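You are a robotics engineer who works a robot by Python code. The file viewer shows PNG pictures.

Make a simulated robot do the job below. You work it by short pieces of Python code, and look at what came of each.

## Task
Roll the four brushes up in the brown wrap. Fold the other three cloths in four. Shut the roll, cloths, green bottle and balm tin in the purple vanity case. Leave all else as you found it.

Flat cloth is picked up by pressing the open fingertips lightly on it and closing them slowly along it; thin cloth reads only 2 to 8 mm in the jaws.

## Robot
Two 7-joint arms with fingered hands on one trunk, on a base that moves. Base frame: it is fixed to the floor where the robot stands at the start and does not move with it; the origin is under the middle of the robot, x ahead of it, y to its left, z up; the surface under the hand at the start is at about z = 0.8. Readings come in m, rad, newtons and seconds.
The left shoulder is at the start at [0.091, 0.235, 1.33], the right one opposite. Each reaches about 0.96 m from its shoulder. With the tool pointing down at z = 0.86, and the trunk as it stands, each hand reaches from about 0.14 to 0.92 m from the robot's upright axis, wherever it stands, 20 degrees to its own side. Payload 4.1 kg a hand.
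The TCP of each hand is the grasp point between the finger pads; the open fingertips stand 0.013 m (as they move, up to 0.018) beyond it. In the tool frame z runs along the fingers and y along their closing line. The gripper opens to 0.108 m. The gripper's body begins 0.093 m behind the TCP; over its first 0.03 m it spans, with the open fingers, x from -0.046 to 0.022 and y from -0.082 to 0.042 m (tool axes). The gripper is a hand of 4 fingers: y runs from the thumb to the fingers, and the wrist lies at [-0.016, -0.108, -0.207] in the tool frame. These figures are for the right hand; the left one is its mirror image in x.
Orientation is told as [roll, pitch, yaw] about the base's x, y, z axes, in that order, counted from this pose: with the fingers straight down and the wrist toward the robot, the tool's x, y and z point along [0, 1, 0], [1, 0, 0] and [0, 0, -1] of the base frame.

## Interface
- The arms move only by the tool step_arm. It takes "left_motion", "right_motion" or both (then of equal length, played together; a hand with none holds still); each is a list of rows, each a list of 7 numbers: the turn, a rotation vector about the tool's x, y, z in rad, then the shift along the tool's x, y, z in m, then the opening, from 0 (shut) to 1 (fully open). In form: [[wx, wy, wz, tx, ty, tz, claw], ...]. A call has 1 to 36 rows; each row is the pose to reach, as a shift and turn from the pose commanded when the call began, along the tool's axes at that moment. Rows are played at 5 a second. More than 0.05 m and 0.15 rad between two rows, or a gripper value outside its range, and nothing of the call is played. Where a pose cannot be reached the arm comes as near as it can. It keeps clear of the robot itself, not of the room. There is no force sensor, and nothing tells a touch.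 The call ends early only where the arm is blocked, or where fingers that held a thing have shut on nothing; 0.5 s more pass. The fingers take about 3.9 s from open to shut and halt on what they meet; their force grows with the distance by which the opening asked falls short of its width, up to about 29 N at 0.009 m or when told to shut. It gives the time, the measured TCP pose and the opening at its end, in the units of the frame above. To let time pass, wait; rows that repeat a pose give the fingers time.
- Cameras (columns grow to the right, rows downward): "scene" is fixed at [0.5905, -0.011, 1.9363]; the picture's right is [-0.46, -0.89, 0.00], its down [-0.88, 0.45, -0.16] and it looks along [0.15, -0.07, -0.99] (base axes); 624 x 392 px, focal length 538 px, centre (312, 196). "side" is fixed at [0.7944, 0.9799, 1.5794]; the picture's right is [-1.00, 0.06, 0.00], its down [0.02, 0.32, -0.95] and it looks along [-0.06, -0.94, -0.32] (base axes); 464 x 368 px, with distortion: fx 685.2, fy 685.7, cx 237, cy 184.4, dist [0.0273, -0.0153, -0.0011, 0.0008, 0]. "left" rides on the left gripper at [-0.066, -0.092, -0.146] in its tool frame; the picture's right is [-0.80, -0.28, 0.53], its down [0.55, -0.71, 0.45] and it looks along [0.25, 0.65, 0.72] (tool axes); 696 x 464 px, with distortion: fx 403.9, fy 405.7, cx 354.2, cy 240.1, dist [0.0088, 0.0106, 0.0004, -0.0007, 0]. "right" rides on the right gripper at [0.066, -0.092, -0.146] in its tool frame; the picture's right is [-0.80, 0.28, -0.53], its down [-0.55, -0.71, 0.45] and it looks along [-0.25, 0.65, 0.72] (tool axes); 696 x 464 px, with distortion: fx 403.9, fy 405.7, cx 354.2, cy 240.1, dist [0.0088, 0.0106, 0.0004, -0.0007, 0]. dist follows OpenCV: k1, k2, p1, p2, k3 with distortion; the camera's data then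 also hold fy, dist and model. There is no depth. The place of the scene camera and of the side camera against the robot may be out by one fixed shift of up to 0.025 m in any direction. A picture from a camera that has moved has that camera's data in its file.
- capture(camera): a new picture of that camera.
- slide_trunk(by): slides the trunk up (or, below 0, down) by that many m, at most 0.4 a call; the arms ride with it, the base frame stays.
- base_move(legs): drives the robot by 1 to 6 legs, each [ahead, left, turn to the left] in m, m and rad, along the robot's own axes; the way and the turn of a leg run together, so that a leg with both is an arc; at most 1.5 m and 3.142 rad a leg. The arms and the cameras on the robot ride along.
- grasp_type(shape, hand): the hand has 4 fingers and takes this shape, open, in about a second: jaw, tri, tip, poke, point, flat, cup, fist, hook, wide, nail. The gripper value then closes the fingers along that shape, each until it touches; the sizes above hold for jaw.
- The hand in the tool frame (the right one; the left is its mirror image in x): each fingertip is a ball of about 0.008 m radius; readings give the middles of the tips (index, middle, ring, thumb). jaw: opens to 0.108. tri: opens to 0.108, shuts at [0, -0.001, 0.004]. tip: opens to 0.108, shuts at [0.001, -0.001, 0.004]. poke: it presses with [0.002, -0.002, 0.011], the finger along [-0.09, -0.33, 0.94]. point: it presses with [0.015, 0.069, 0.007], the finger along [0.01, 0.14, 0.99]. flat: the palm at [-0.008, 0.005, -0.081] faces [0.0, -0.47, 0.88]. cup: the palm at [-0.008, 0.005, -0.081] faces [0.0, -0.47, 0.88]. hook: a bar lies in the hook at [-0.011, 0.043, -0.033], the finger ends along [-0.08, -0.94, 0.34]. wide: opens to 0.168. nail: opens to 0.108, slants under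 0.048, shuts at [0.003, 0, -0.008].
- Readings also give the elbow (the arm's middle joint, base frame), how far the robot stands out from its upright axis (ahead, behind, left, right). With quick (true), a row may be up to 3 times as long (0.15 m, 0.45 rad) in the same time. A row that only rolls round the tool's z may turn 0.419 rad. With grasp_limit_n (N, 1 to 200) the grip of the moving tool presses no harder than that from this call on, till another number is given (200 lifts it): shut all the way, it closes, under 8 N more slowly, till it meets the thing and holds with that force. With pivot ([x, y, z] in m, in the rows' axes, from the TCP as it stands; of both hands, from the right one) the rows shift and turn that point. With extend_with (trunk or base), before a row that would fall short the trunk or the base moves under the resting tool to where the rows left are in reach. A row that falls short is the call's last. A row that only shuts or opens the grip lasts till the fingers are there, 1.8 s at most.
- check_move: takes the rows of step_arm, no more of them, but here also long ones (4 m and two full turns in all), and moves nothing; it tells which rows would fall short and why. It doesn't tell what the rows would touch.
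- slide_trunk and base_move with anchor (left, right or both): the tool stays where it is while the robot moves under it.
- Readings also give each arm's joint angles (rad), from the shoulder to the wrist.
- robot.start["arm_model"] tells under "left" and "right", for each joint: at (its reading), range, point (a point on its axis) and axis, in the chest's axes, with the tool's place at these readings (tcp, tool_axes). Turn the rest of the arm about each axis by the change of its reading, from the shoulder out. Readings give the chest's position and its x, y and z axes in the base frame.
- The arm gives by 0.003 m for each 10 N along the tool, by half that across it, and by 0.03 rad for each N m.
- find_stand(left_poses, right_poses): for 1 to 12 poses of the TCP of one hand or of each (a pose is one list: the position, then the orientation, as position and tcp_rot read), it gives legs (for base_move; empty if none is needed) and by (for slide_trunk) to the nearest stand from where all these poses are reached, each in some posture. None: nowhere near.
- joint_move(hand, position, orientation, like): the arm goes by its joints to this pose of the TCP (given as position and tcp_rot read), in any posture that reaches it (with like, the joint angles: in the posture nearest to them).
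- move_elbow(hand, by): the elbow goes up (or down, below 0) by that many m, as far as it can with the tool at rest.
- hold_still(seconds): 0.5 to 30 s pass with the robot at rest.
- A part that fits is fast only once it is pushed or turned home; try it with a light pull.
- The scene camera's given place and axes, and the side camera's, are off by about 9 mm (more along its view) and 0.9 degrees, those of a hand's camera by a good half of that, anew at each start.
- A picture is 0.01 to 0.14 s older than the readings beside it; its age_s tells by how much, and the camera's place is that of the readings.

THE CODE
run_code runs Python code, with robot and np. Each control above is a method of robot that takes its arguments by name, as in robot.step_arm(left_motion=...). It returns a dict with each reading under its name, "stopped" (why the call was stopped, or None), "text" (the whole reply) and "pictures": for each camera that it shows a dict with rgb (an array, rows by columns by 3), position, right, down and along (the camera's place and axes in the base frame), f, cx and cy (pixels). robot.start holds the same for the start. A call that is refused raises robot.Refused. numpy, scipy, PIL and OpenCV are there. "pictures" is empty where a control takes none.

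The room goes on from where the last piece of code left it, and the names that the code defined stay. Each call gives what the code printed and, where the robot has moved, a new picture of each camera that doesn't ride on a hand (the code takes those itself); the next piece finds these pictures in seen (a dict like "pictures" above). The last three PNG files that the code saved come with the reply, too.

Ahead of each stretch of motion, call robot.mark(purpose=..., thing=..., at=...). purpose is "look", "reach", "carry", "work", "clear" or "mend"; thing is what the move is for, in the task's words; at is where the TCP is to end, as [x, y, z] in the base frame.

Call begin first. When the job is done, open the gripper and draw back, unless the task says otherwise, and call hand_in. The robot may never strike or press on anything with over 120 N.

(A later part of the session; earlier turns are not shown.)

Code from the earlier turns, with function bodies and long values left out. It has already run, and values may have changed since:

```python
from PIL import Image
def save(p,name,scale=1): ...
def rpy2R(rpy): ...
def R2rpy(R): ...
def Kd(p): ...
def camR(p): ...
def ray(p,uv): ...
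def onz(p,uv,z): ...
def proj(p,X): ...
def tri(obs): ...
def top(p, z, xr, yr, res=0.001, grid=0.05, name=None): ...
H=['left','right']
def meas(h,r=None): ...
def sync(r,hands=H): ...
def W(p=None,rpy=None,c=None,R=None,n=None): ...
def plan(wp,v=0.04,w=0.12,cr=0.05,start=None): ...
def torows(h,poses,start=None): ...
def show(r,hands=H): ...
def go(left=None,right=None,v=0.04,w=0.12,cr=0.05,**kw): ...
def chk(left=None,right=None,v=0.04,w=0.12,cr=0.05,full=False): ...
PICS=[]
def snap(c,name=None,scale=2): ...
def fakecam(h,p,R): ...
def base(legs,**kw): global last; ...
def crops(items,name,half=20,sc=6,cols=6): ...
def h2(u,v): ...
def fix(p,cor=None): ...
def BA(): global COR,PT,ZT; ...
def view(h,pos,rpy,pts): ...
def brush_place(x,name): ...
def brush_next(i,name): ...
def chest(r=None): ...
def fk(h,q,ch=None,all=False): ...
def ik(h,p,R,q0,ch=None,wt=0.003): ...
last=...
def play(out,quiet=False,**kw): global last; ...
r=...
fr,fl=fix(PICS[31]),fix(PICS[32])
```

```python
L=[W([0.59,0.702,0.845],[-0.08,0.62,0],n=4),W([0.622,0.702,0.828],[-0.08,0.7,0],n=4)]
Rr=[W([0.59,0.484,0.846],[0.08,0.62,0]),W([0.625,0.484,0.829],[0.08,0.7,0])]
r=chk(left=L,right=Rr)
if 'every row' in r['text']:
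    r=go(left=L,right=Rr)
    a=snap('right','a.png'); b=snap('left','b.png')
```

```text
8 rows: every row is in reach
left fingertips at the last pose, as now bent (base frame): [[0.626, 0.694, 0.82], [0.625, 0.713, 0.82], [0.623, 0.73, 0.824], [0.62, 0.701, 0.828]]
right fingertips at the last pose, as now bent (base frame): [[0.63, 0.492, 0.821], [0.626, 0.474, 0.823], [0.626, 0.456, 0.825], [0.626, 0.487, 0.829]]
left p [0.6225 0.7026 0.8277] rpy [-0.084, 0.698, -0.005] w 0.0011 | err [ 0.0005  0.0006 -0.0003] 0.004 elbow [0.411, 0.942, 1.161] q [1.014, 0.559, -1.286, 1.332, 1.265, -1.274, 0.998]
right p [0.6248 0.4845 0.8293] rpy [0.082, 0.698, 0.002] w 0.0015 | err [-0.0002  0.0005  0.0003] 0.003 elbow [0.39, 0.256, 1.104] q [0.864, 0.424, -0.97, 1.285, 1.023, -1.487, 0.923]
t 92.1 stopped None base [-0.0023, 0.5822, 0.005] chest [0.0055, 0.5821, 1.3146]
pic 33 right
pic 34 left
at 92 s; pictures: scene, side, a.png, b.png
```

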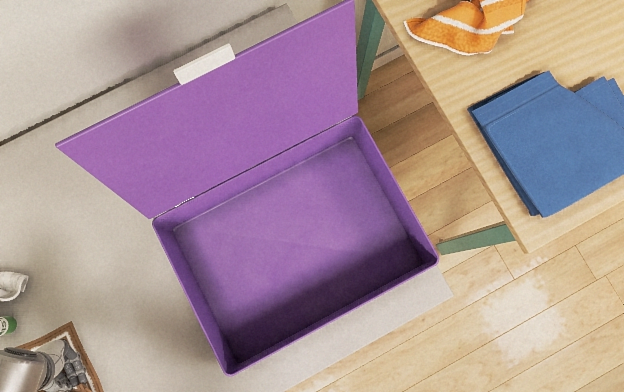

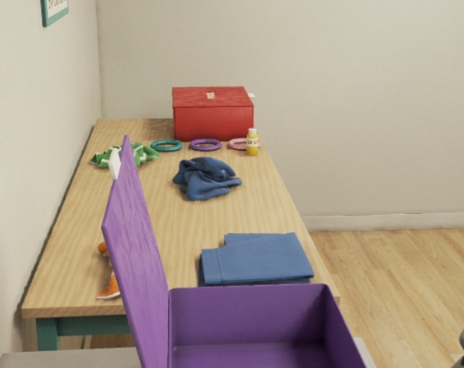

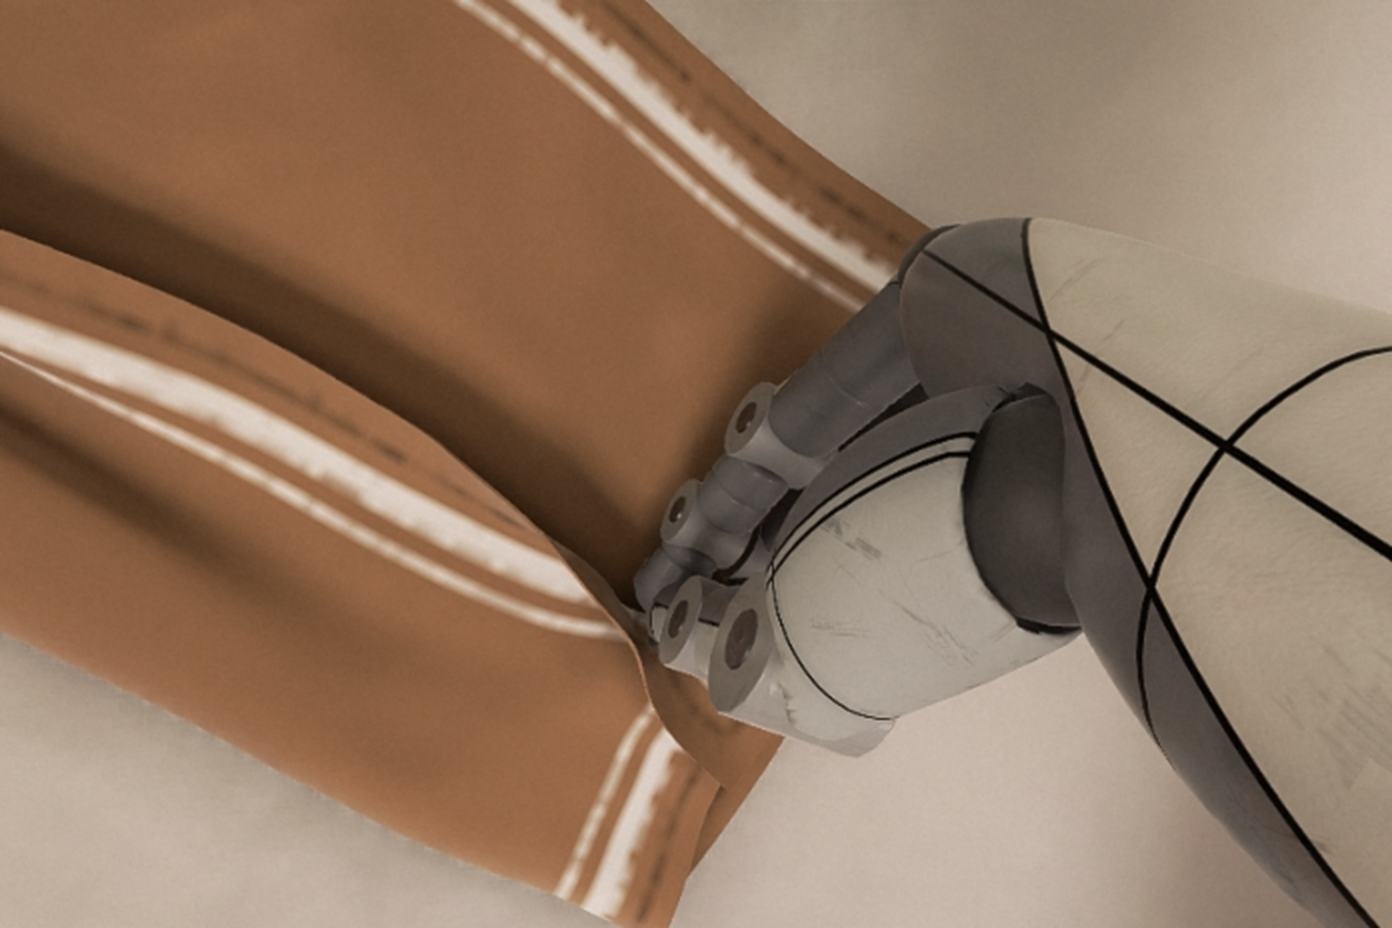

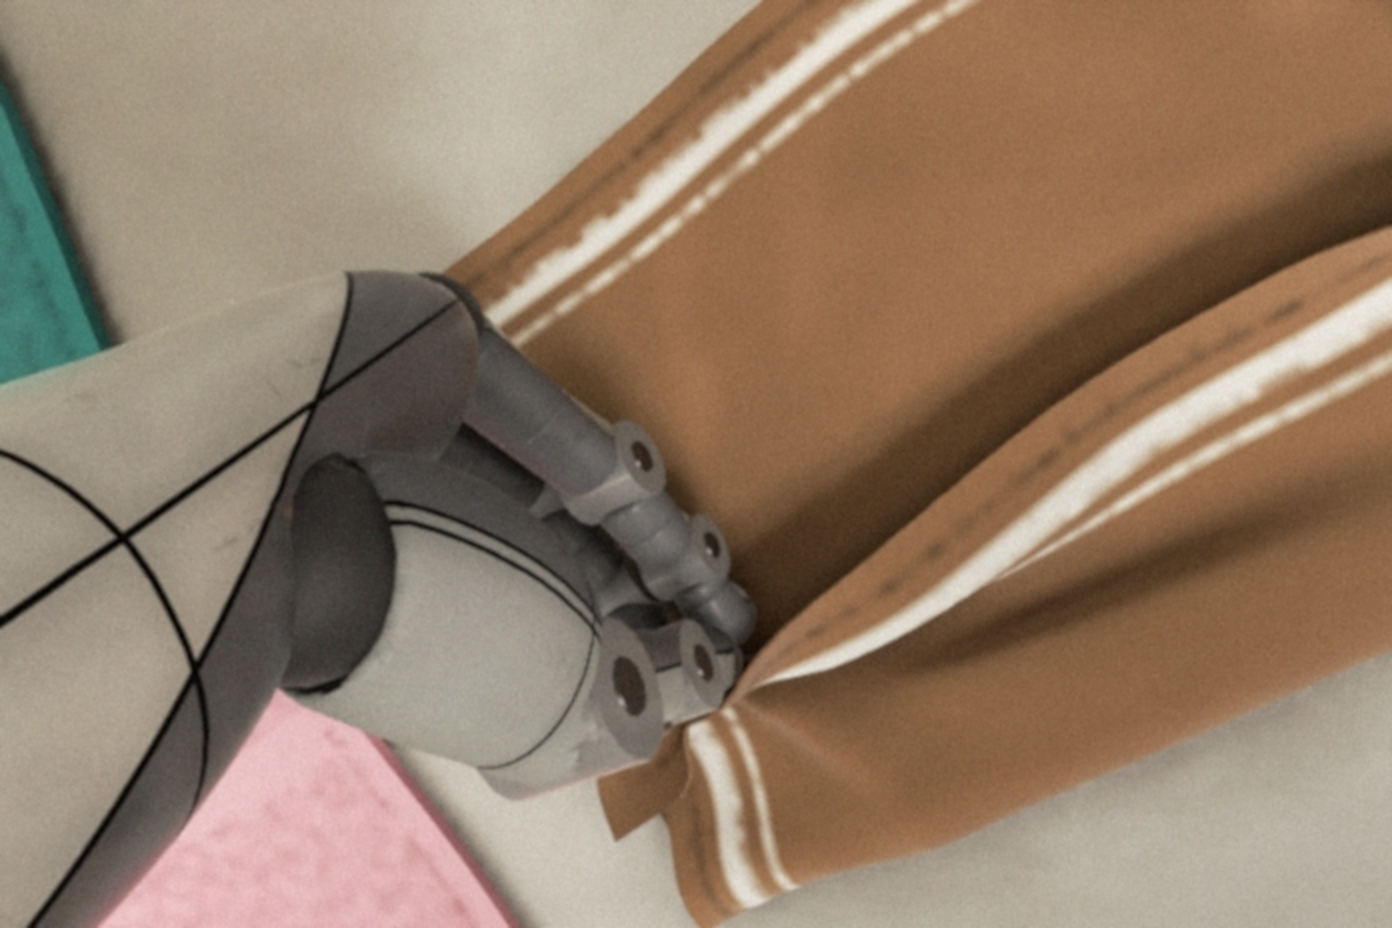

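```python
fr,fl=fix(PICS[33]),fix(PICS[34])
def duo(fl,fr,z,xr,yr,name,res=0.0005,grid=0.02):
    Image.fromarray(np.hstack([top(fl,z,xr,yr,res=res,grid=grid),top(fr,z,xr,yr,res=res,grid=grid)])).save(name)
duo(fl,fr,0.815,(0.50,0.78),(0.42,0.78),'a.png')
duo(fl,fr,0.835,(0.50,0.78),(0.42,0.78),'b.png')
```

```text
at 92 s; pictures: a.png, b.png
```

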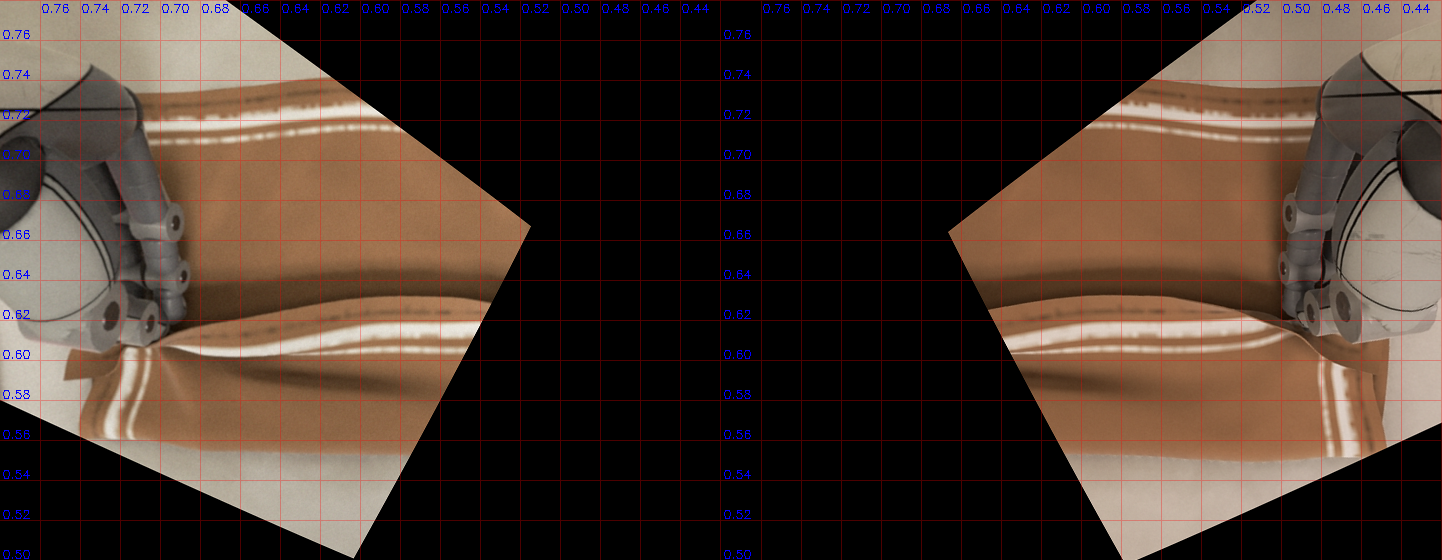

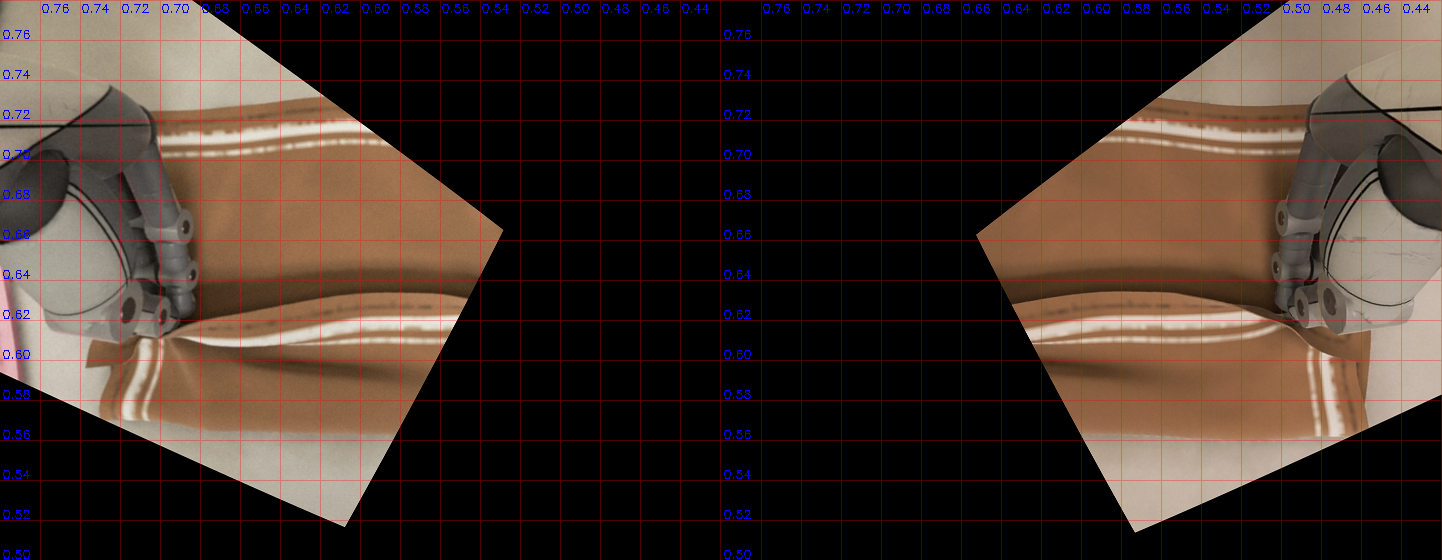

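```python
YL,YR,PH=0.662,0.537,0.27
def both(*wps):
    # each wp: (x,z,pitch,c,n) or with dict overrides
    L=[];Rr=[]
    for w in wps:
        x,z,th,c,n=w[:5]; o=w[5] if len(w)>5 else {}
        L.append(W([x+o.get('dl',0),o.get('yl',YL),z+o.get('zl',0)],[-o.get('ph',PH),th,0],c=c if c is None else c+o.get('cl',0),n=n))
        Rr.append(W([x+o.get('dr',0),o.get('yr',YR),z+o.get('zr',0)],[o.get('ph',PH),th,0],c=c if c is None else c+o.get('cr',0),n=n))
    return dict(left=L,right=Rr)
o0=dict(yl=0.702,yr=0.484,ph=0.08)
r=chk(**both((0.634,0.834,0.7,0.25,None,o0),(0.655,0.862,0.6,0.4,None,o0),(0.59,0.865,0,0.75,None),(0.585,0.815,0,0.75,None),(0.61,0.83,0.5,0.3,None),(0.64,0.84,1.1,0.3,None),(0.66,0.88,0.9,0.5,None),(0.62,0.87,-0.3,0.5,None),(0.62,0.83,-0.7,0.5,None)))
```

```text
54 rows: left hand would fall short: row 23, 24 (row 23: the arm is stretched; short by 0.007 m and 0.052 rad; another posture of the arm reaches the last pose; with extend_with the robot looks for a place from which the rows are in reach)
right hand would fall short: row 23, 24 (row 23: the arm is stretched; short by 0.007 m and 0.07 rad; another posture of the arm reaches the last pose; with extend_with the robot looks for a place from which the rows are in reach)
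left fingertips at the last pose, as now bent (base frame): [[0.627, 0.653, 0.834], [0.629, 0.672, 0.83], [0.627, 0.689, 0.826], [0.619, 0.661, 0.828]]
right fingertips at the last pose, as now bent (base frame): [[0.628, 0.546, 0.834], [0.627, 0.528, 0.829], [0.627, 0.51, 0.826], [0.62, 0.54, 0.831]]
at 92 s; pictures: scene, side
```

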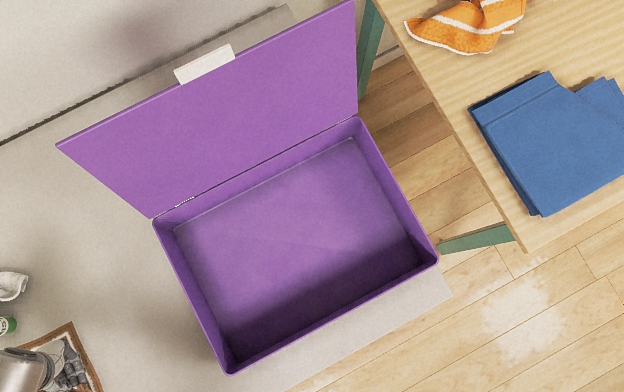

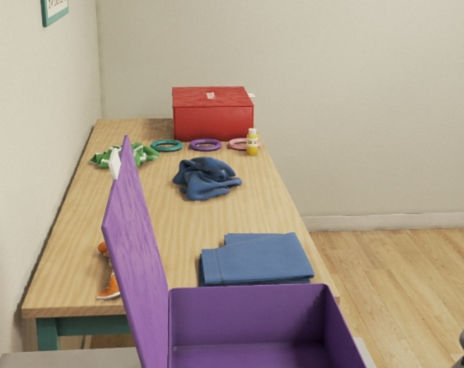

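```python
robot.mark(purpose='clear',thing='edge of the brown wrap',at=[0.655,0.484,0.86])
go(**both((0.632,0.834,0.7,0.22,None,o0),(0.655,0.856,0.65,0.34,None,o0)),quiet=True)
robot.mark(purpose='reach',thing='brushes in the brown wrap',at=[0.585,YR,0.815])
r=go(**both((0.645,0.885,0.45,0.5,None,dict(yl=0.69,yr=0.50,ph=0.15)),(0.588,0.87,0.1,0.72,None)))
a=snap('right','a.png'); b=snap('left','b.png')
duo(fix(b),fix(a),0.812,(0.50,0.78),(0.42,0.78),'c.png')
```

```text
left p [0.5879 0.6635 0.8693] rpy [-0.272, 0.1, 0.0] w 0.079 | err [-0.0001  0.0015 -0.0007] 0.002 elbow [0.332, 1.03, 1.116] q [0.745, 0.749, -1.278, 1.922, 0.384, -1.077, 1.588]
right p [0.5887 0.5373 0.8696] rpy [0.267, 0.098, 0.0] w 0.0756 | err [ 0.0007  0.0003 -0.0004] 0.004 elbow [0.3, 0.192, 1.041] q [0.567, 0.539, -1.009, 1.88, 0.316, -1.251, 1.344]
t 96.9 stopped None base [-0.0022, 0.5822, 0.005] chest [0.004, 0.5824, 1.3145]
pic 35 right
pic 36 left
at 97 s; pictures: scene, side, a.png, b.png, c.png
```

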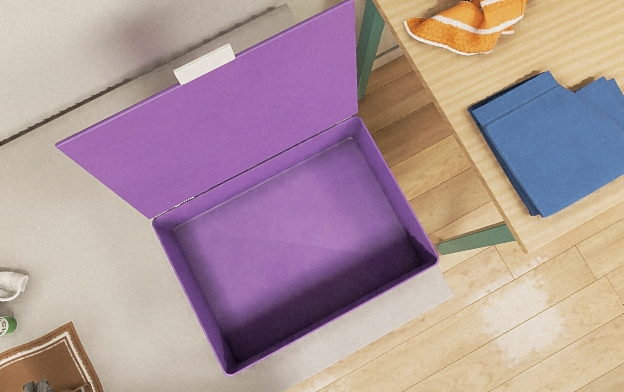

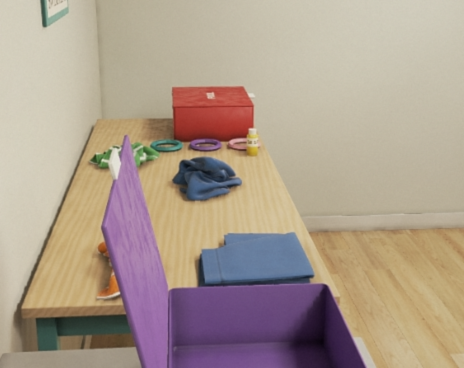

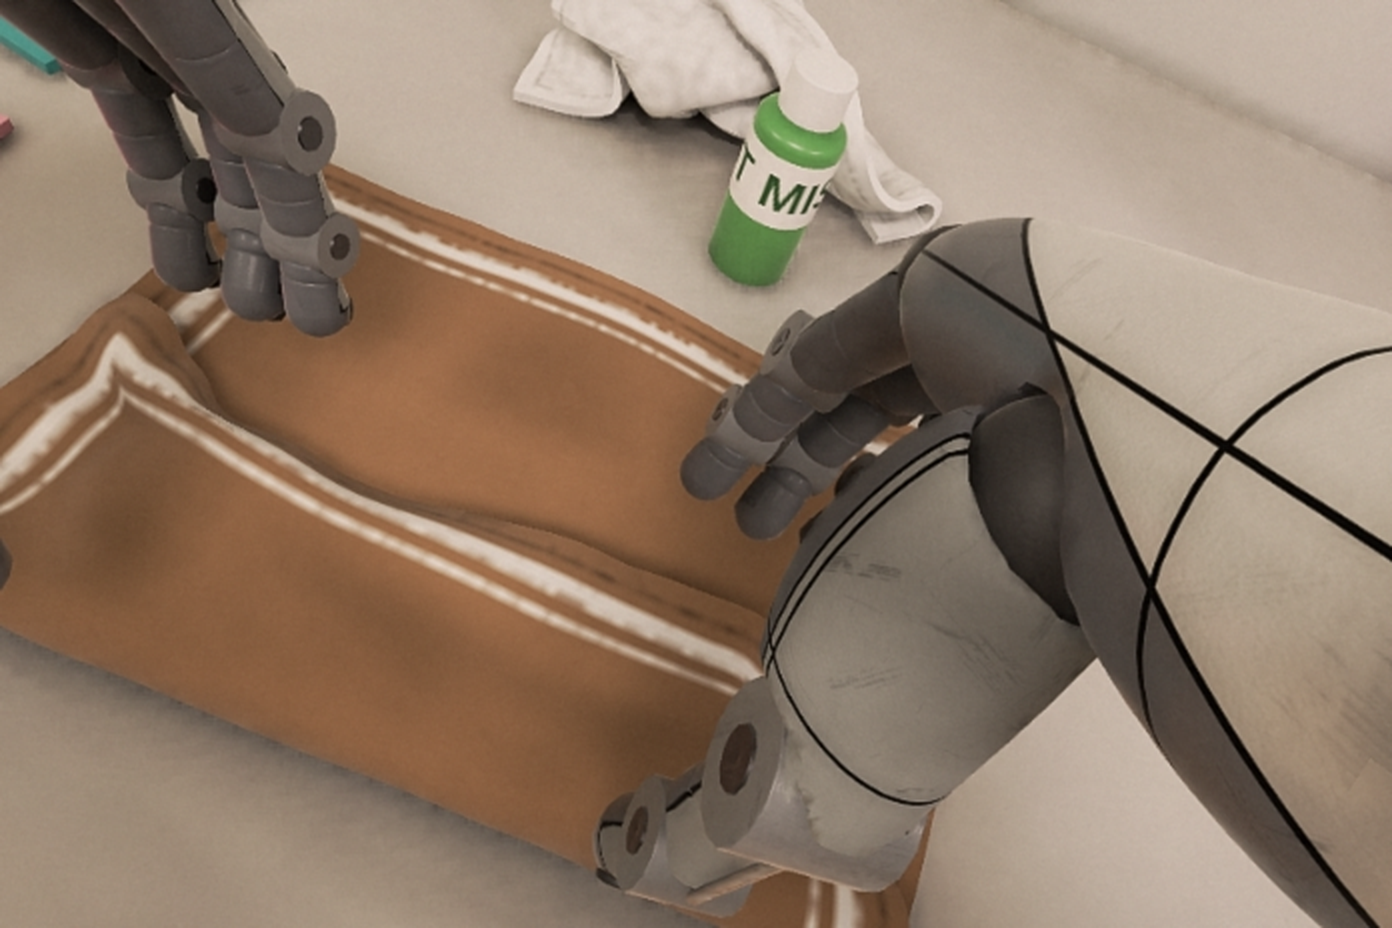

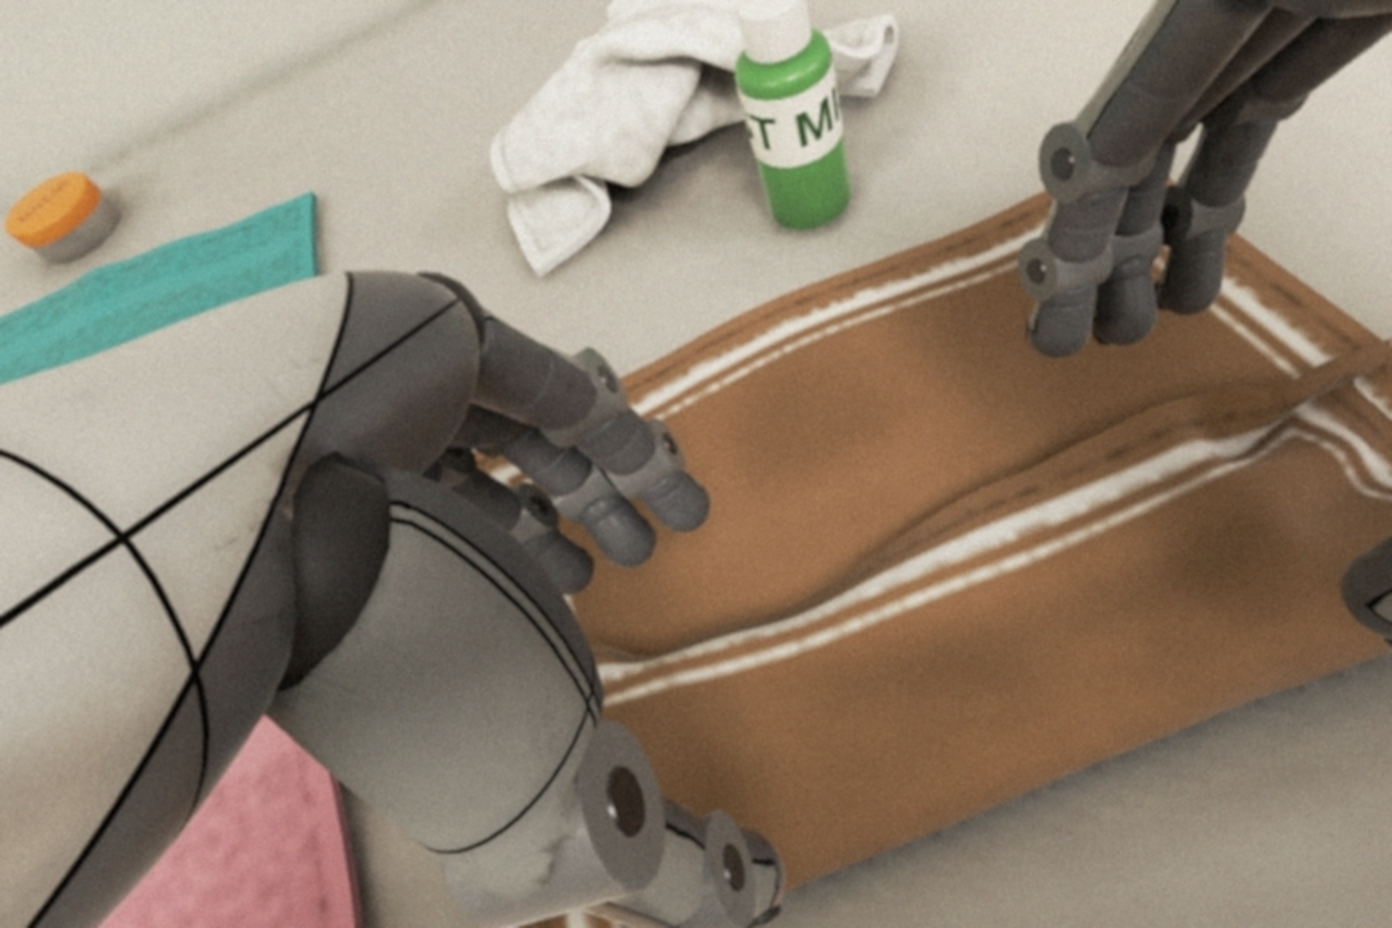

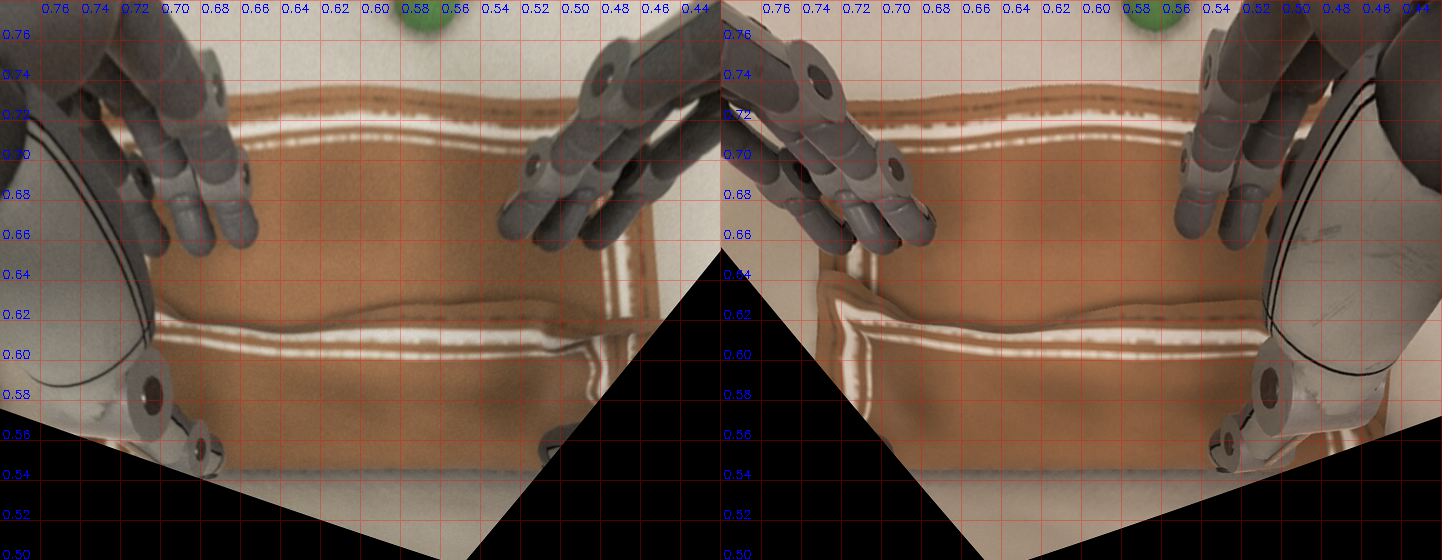

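```python
go(**both((0.584,0.835,-0.04,0.73,None),(0.584,0.815,-0.04,0.73,3)))
robot.mark(purpose='work',thing='gather the brushes in the brown wrap',at=[0.597,YR,0.816])
r=go(**both((0.596,0.816,-0.02,0.30,None,dict(cl=-0.04))),cr=0.04,grasp_limit_n=8)
print(r['left_fingertips'],r['right_fingertips'])
a=snap('right','a.png'); b=snap('left','b.png')
```

```text
left p [0.5843 0.6629 0.8159] rpy [-0.274, -0.033, -0.002] w 0.0802 | err [0.0003 0.0009 0.0009] 0.008 elbow [0.297, 1.02, 1.072] q [0.613, 0.689, -1.299, 1.799, 0.075, -0.955, 1.653]
right p [0.5835 0.5368 0.8154] rpy [0.274, -0.038, 0.0] w 0.0779 | err [-0.0005 -0.0002  0.0004] 0.004 elbow [0.26, 0.196, 1.012] q [0.45, 0.506, -1.061, 1.768, 0.042, -1.051, 1.398]
t 98.3 stopped None base [-0.0023, 0.5822, 0.005] chest [0.0031, 0.582, 1.315]
left p [0.5973 0.6631 0.8196] rpy [-0.274, -0.033, 0.0] w 0.0509 | err [0.0013 0.0011 0.0036] 0.014 elbow [0.304, 1.017, 1.076] q [0.634, 0.682, -1.29, 1.773, 0.106, -0.942, 1.637]
right p [0.5973 0.5371 0.8198] rpy [0.27, -0.03, 0.0] w 0.0654 | err [0.0013 0.0001 0.0038] 0.010 elbow [0.271, 0.2, 1.017] q [0.482, 0.499, -1.051, 1.742, 0.084, -1.054, 1.381]
t 101.6 stopped None base [-0.0022, 0.5822, 0.005] chest [0.0024, 0.5822, 1.315]
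[[-0.0082, 0.032, 0.0041], [0.0091, 0.0349, 0.0037], [0.0277, 0.0328, 0.0006], [0.0028, -0.0331, 0.0019]] [[0.0094, 0.0395, 0.0038], [-0.0101, 0.0434, 0.0045], [-0.0282, 0.0339, 0.0007], [-0.0037, -0.0395, 0.0028]]
pic 37 right
pic 38 left
at 102 s; pictures: scene, side, a.png, b.png
```

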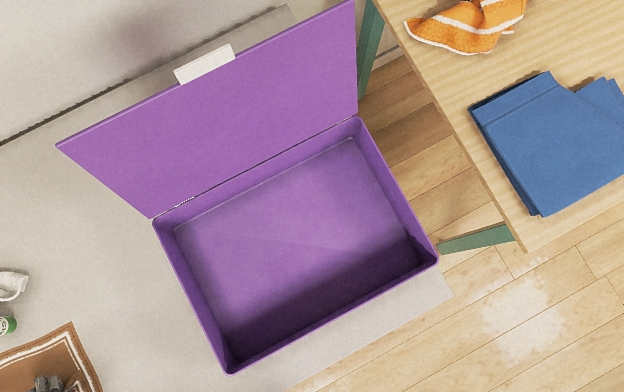

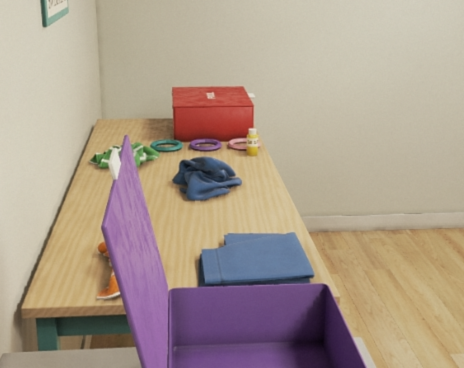

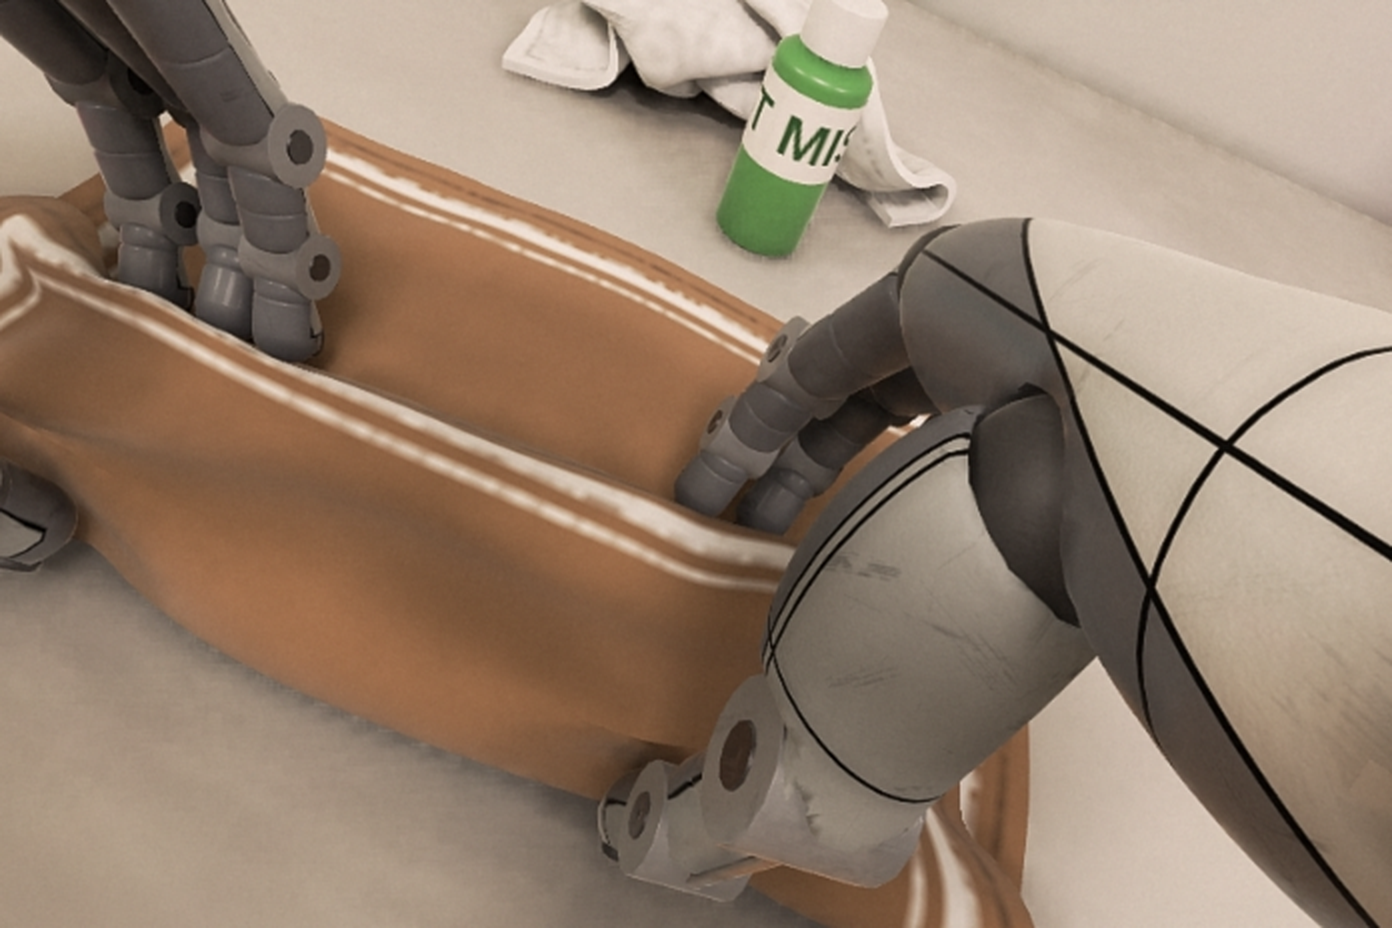

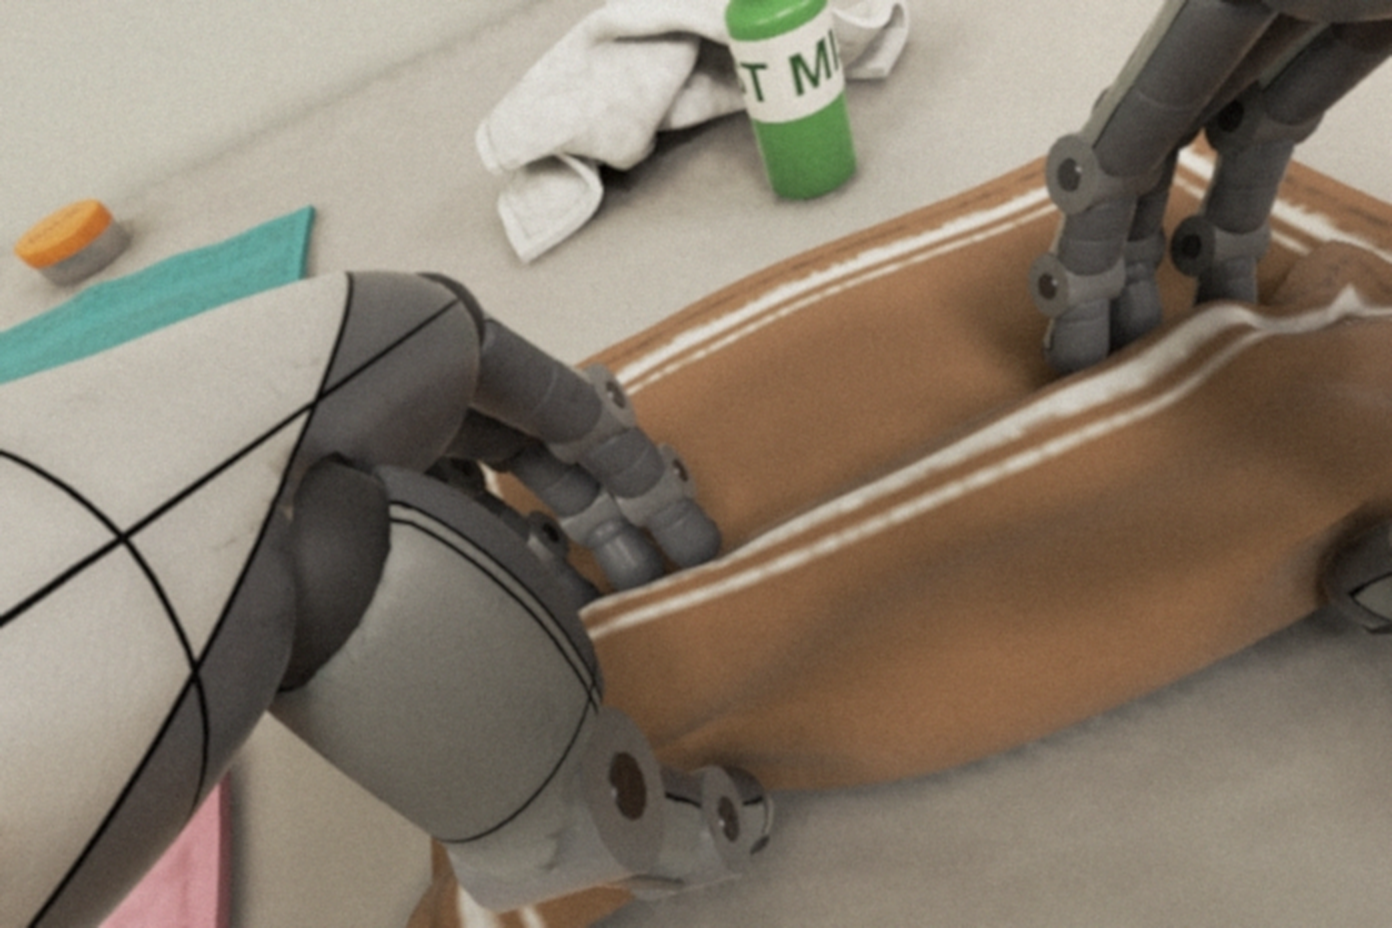

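```python
def tipsw(h,r=None):
    r=r or last; p,R=meas(h,r); return p+np.array(r[h+'_fingertips'])@R.T
for h in H: print(h,tipsw(h))
def byfinger(h,x,z,th,hs,c,n=None,y=None,ph=None):
    # pose with the middle fingertip's centre at (x,z)
    sg=1 if h=='right' else -1
    R=rpy2R([sg*(PH if ph is None else ph),th,0]); t=R@np.array([-0.01*sg,hs,0.004])
    return W([x-t[0],(YR if h=='right' else YL) if y is None else y,z-t[2]],R=R,c=c,n=n)
robot.mark(purpose='work',thing='roll the brushes up in the brown wrap',at=[0.60,YR,0.835])
r=go(left=[byfinger('left',0.631,0.8115,0.2,0.034,0.26,3),byfinger('left',0.631,0.8115,0.45,0.034,0.26,4)],
     right=[byfinger('right',0.637,0.8115,0.2,0.041,0.30,3),byfinger('right',0.637,0.8115,0.45,0.041,0.30,4)])
for h in H: print(h,last[h+'_fingertips'],tipsw(h))
a=snap('right','a.png'); b=snap('left','b.png')
```

```text
left [[0.6293 0.6541 0.8189]
 [0.6324 0.6709 0.8147]
 [0.6303 0.6896 0.8126]
 [0.5643 0.6653 0.8159]]
right [[0.6368 0.5472 0.8198]
 [0.6409 0.5286 0.8141]
 [0.6314 0.5101 0.8126]
 [0.5579 0.5343 0.8149]]
left p [0.6035 0.6627 0.8335] rpy [-0.276, 0.445, -0.007] w 0.0452 | err [0.0003 0.0007 0.0013] 0.009 elbow [0.379, 0.993, 1.148] q [0.909, 0.677, -1.323, 1.658, 0.942, -1.03, 1.367]
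right p [0.6035 0.5365 0.8363] rpy [0.269, 0.447, 0.0] w 0.06 | err [ 0.0006 -0.0005  0.0011] 0.003 elbow [0.348, 0.219, 1.071] q [0.717, 0.492, -0.991, 1.616, 0.775, -1.293, 1.218]
t 103.5 stopped None base [-0.0023, 0.5822, 0.005] chest [0.0044, 0.5823, 1.3155]
left [[-0.0081, 0.0271, 0.003], [0.0093, 0.0331, 0.0039], [0.0278, 0.0308, 0.0009], [0.0032, -0.0319, 0.0029]] [[0.6276 0.6539 0.8212]
 [0.6307 0.6704 0.8136]
 [0.6279 0.689  0.8126]
 [0.5731 0.6652 0.8439]]
right [[0.0084, 0.0341, 0.0034], [-0.0092, 0.042, 0.0046], [-0.0282, 0.0339, 0.0007], [-0.0031, -0.0378, 0.0039]] [[0.6338 0.5455 0.8206]
 [0.6384 0.5289 0.8119]
 [0.6305 0.5095 0.8143]
 [0.5674 0.5345 0.8485]]
pic 39 right
pic 40 left
at 104 s; pictures: scene, side, a.png, b.png
```

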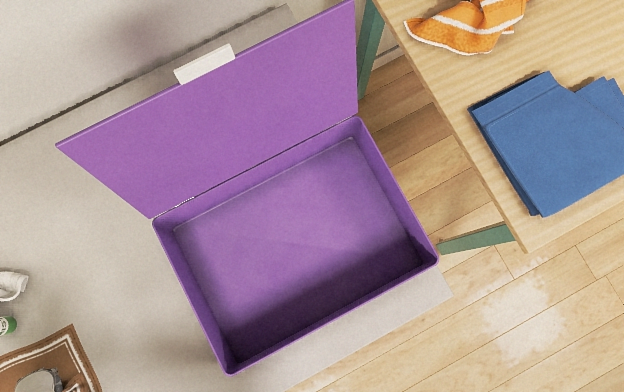

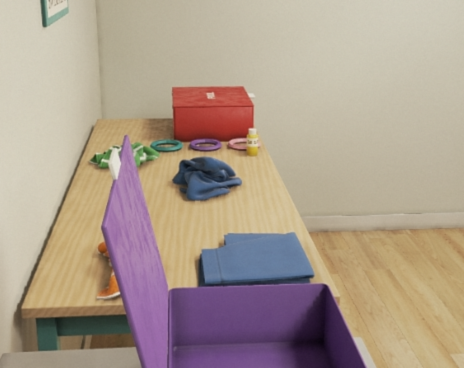

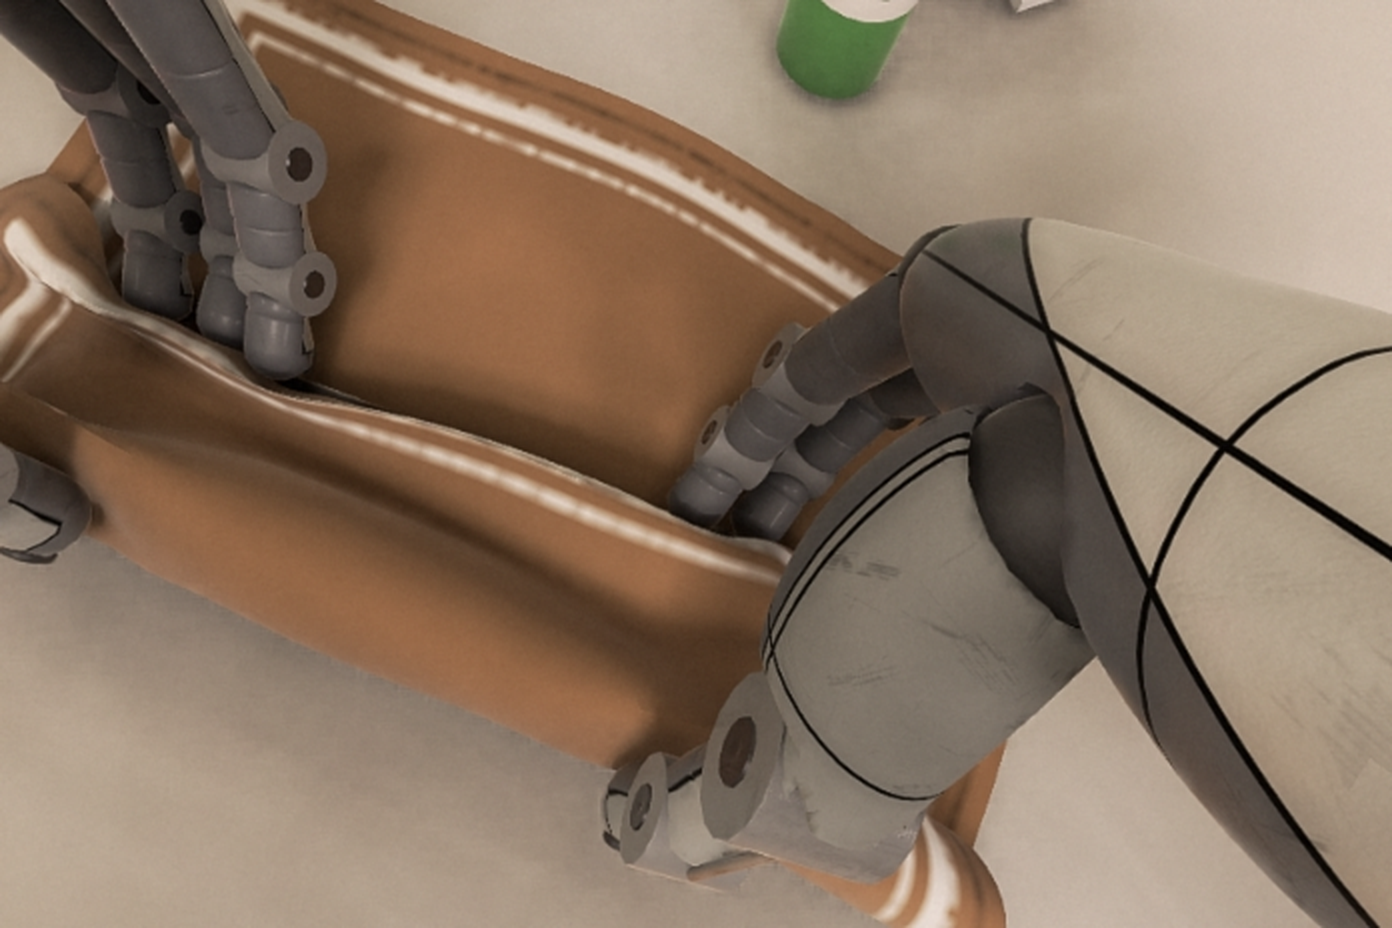

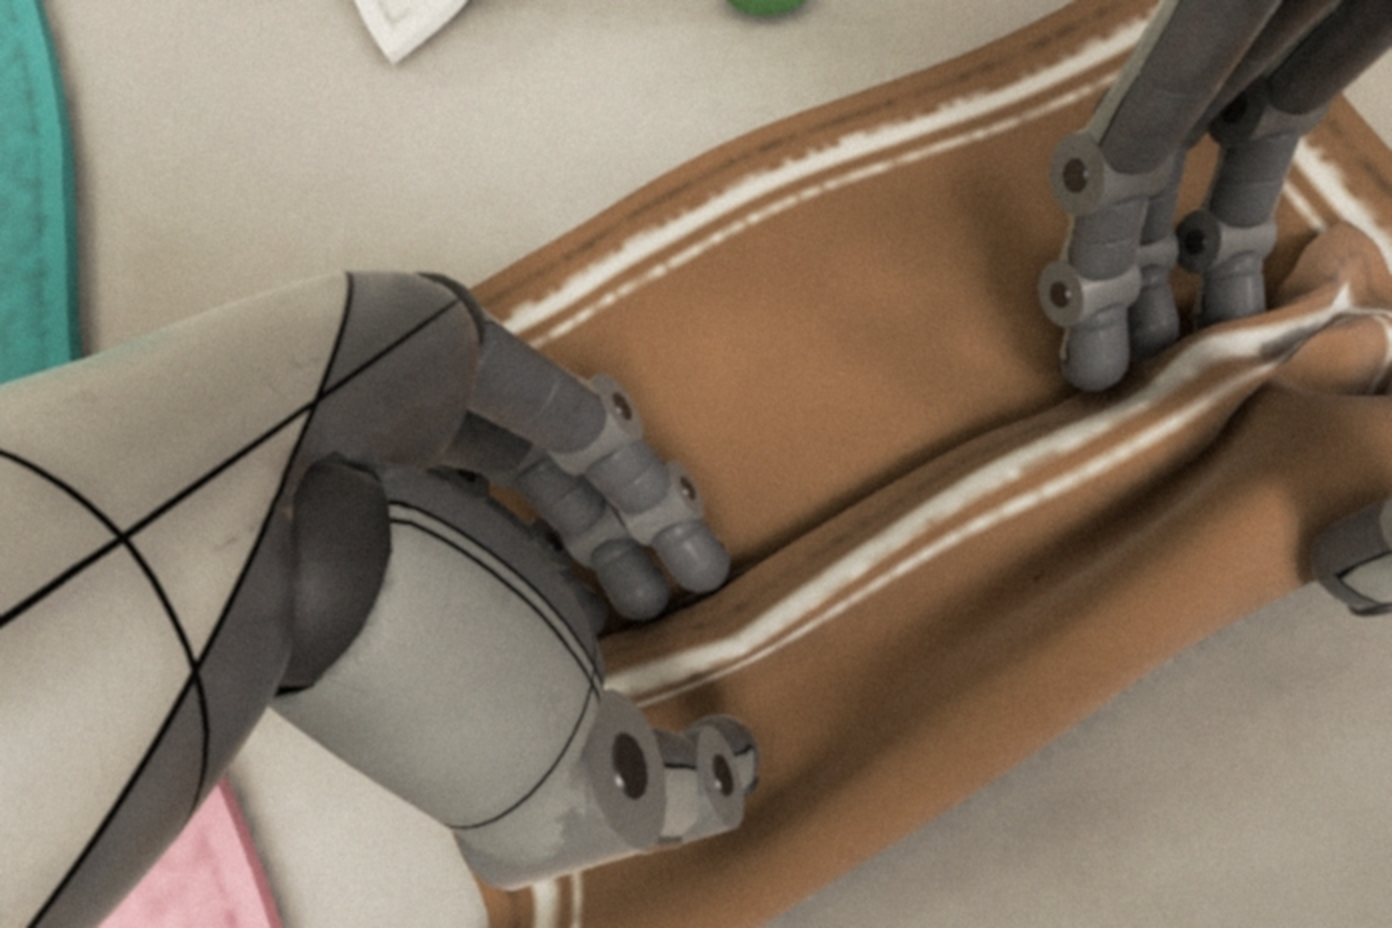

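```python
fr,fl=fix(PICS[39]),fix(PICS[40])
duo(fl,fr,0.81,(0.52,0.76),(0.42,0.78),'a.png')
duo(fl,fr,0.83,(0.52,0.76),(0.42,0.78),'b.png')
print(fr['position'],fl['position'])
```

```text
[0.5877 0.5563 1.0197] [0.589  0.6351 1.017 ]
at 104 s; pictures: a.png, b.png
```

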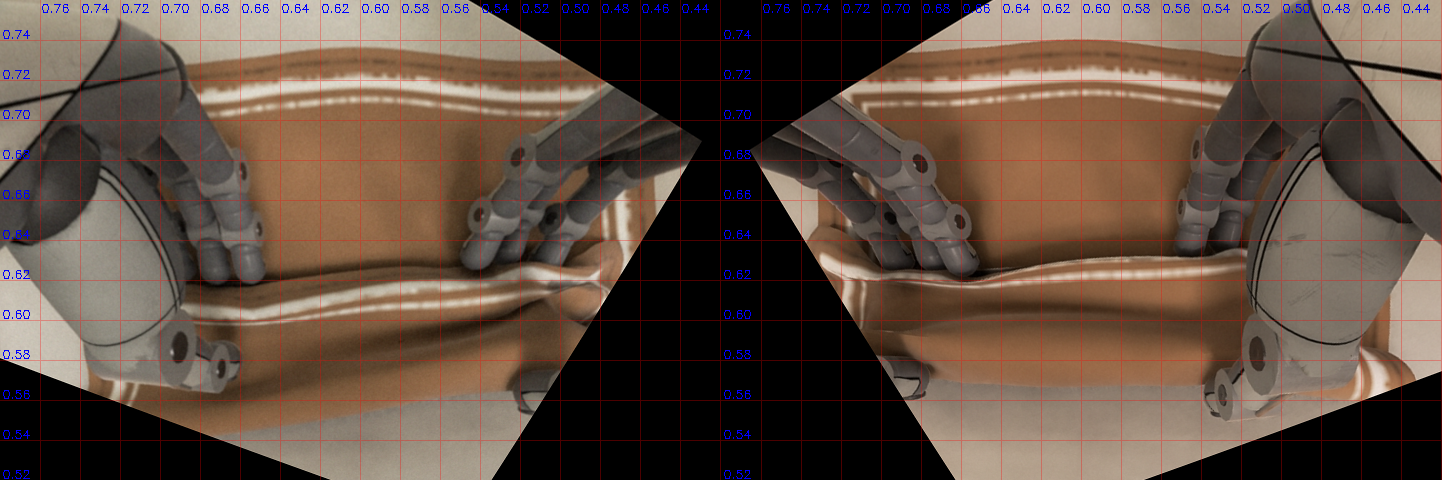

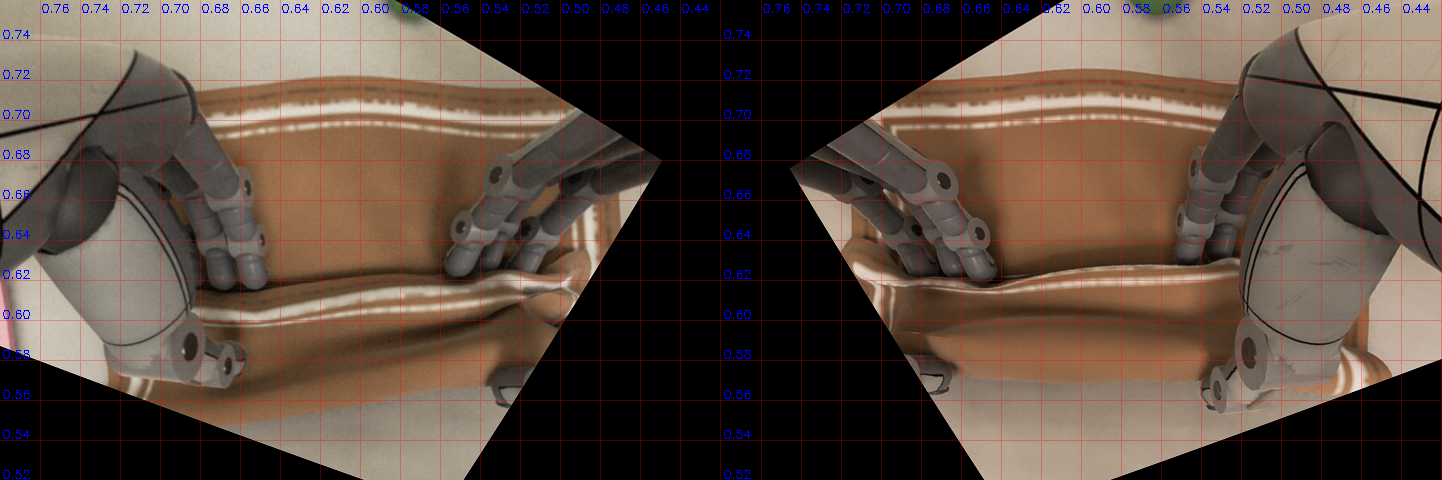

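```python
r=robot.capture(camera='right'); print({k:v for k,v in r.items() if 'width' in k or 'tips' in k or k=='time'})
a=snap('right','a.png'); b=snap('left','b.png')
duo(fix(b),fix(a),0.815,(0.50,0.76),(0.42,0.78),'c.png')
```

```text
{}
pic 41 right
pic 42 left
at 105 s; pictures: a.png, b.png, c.png
```

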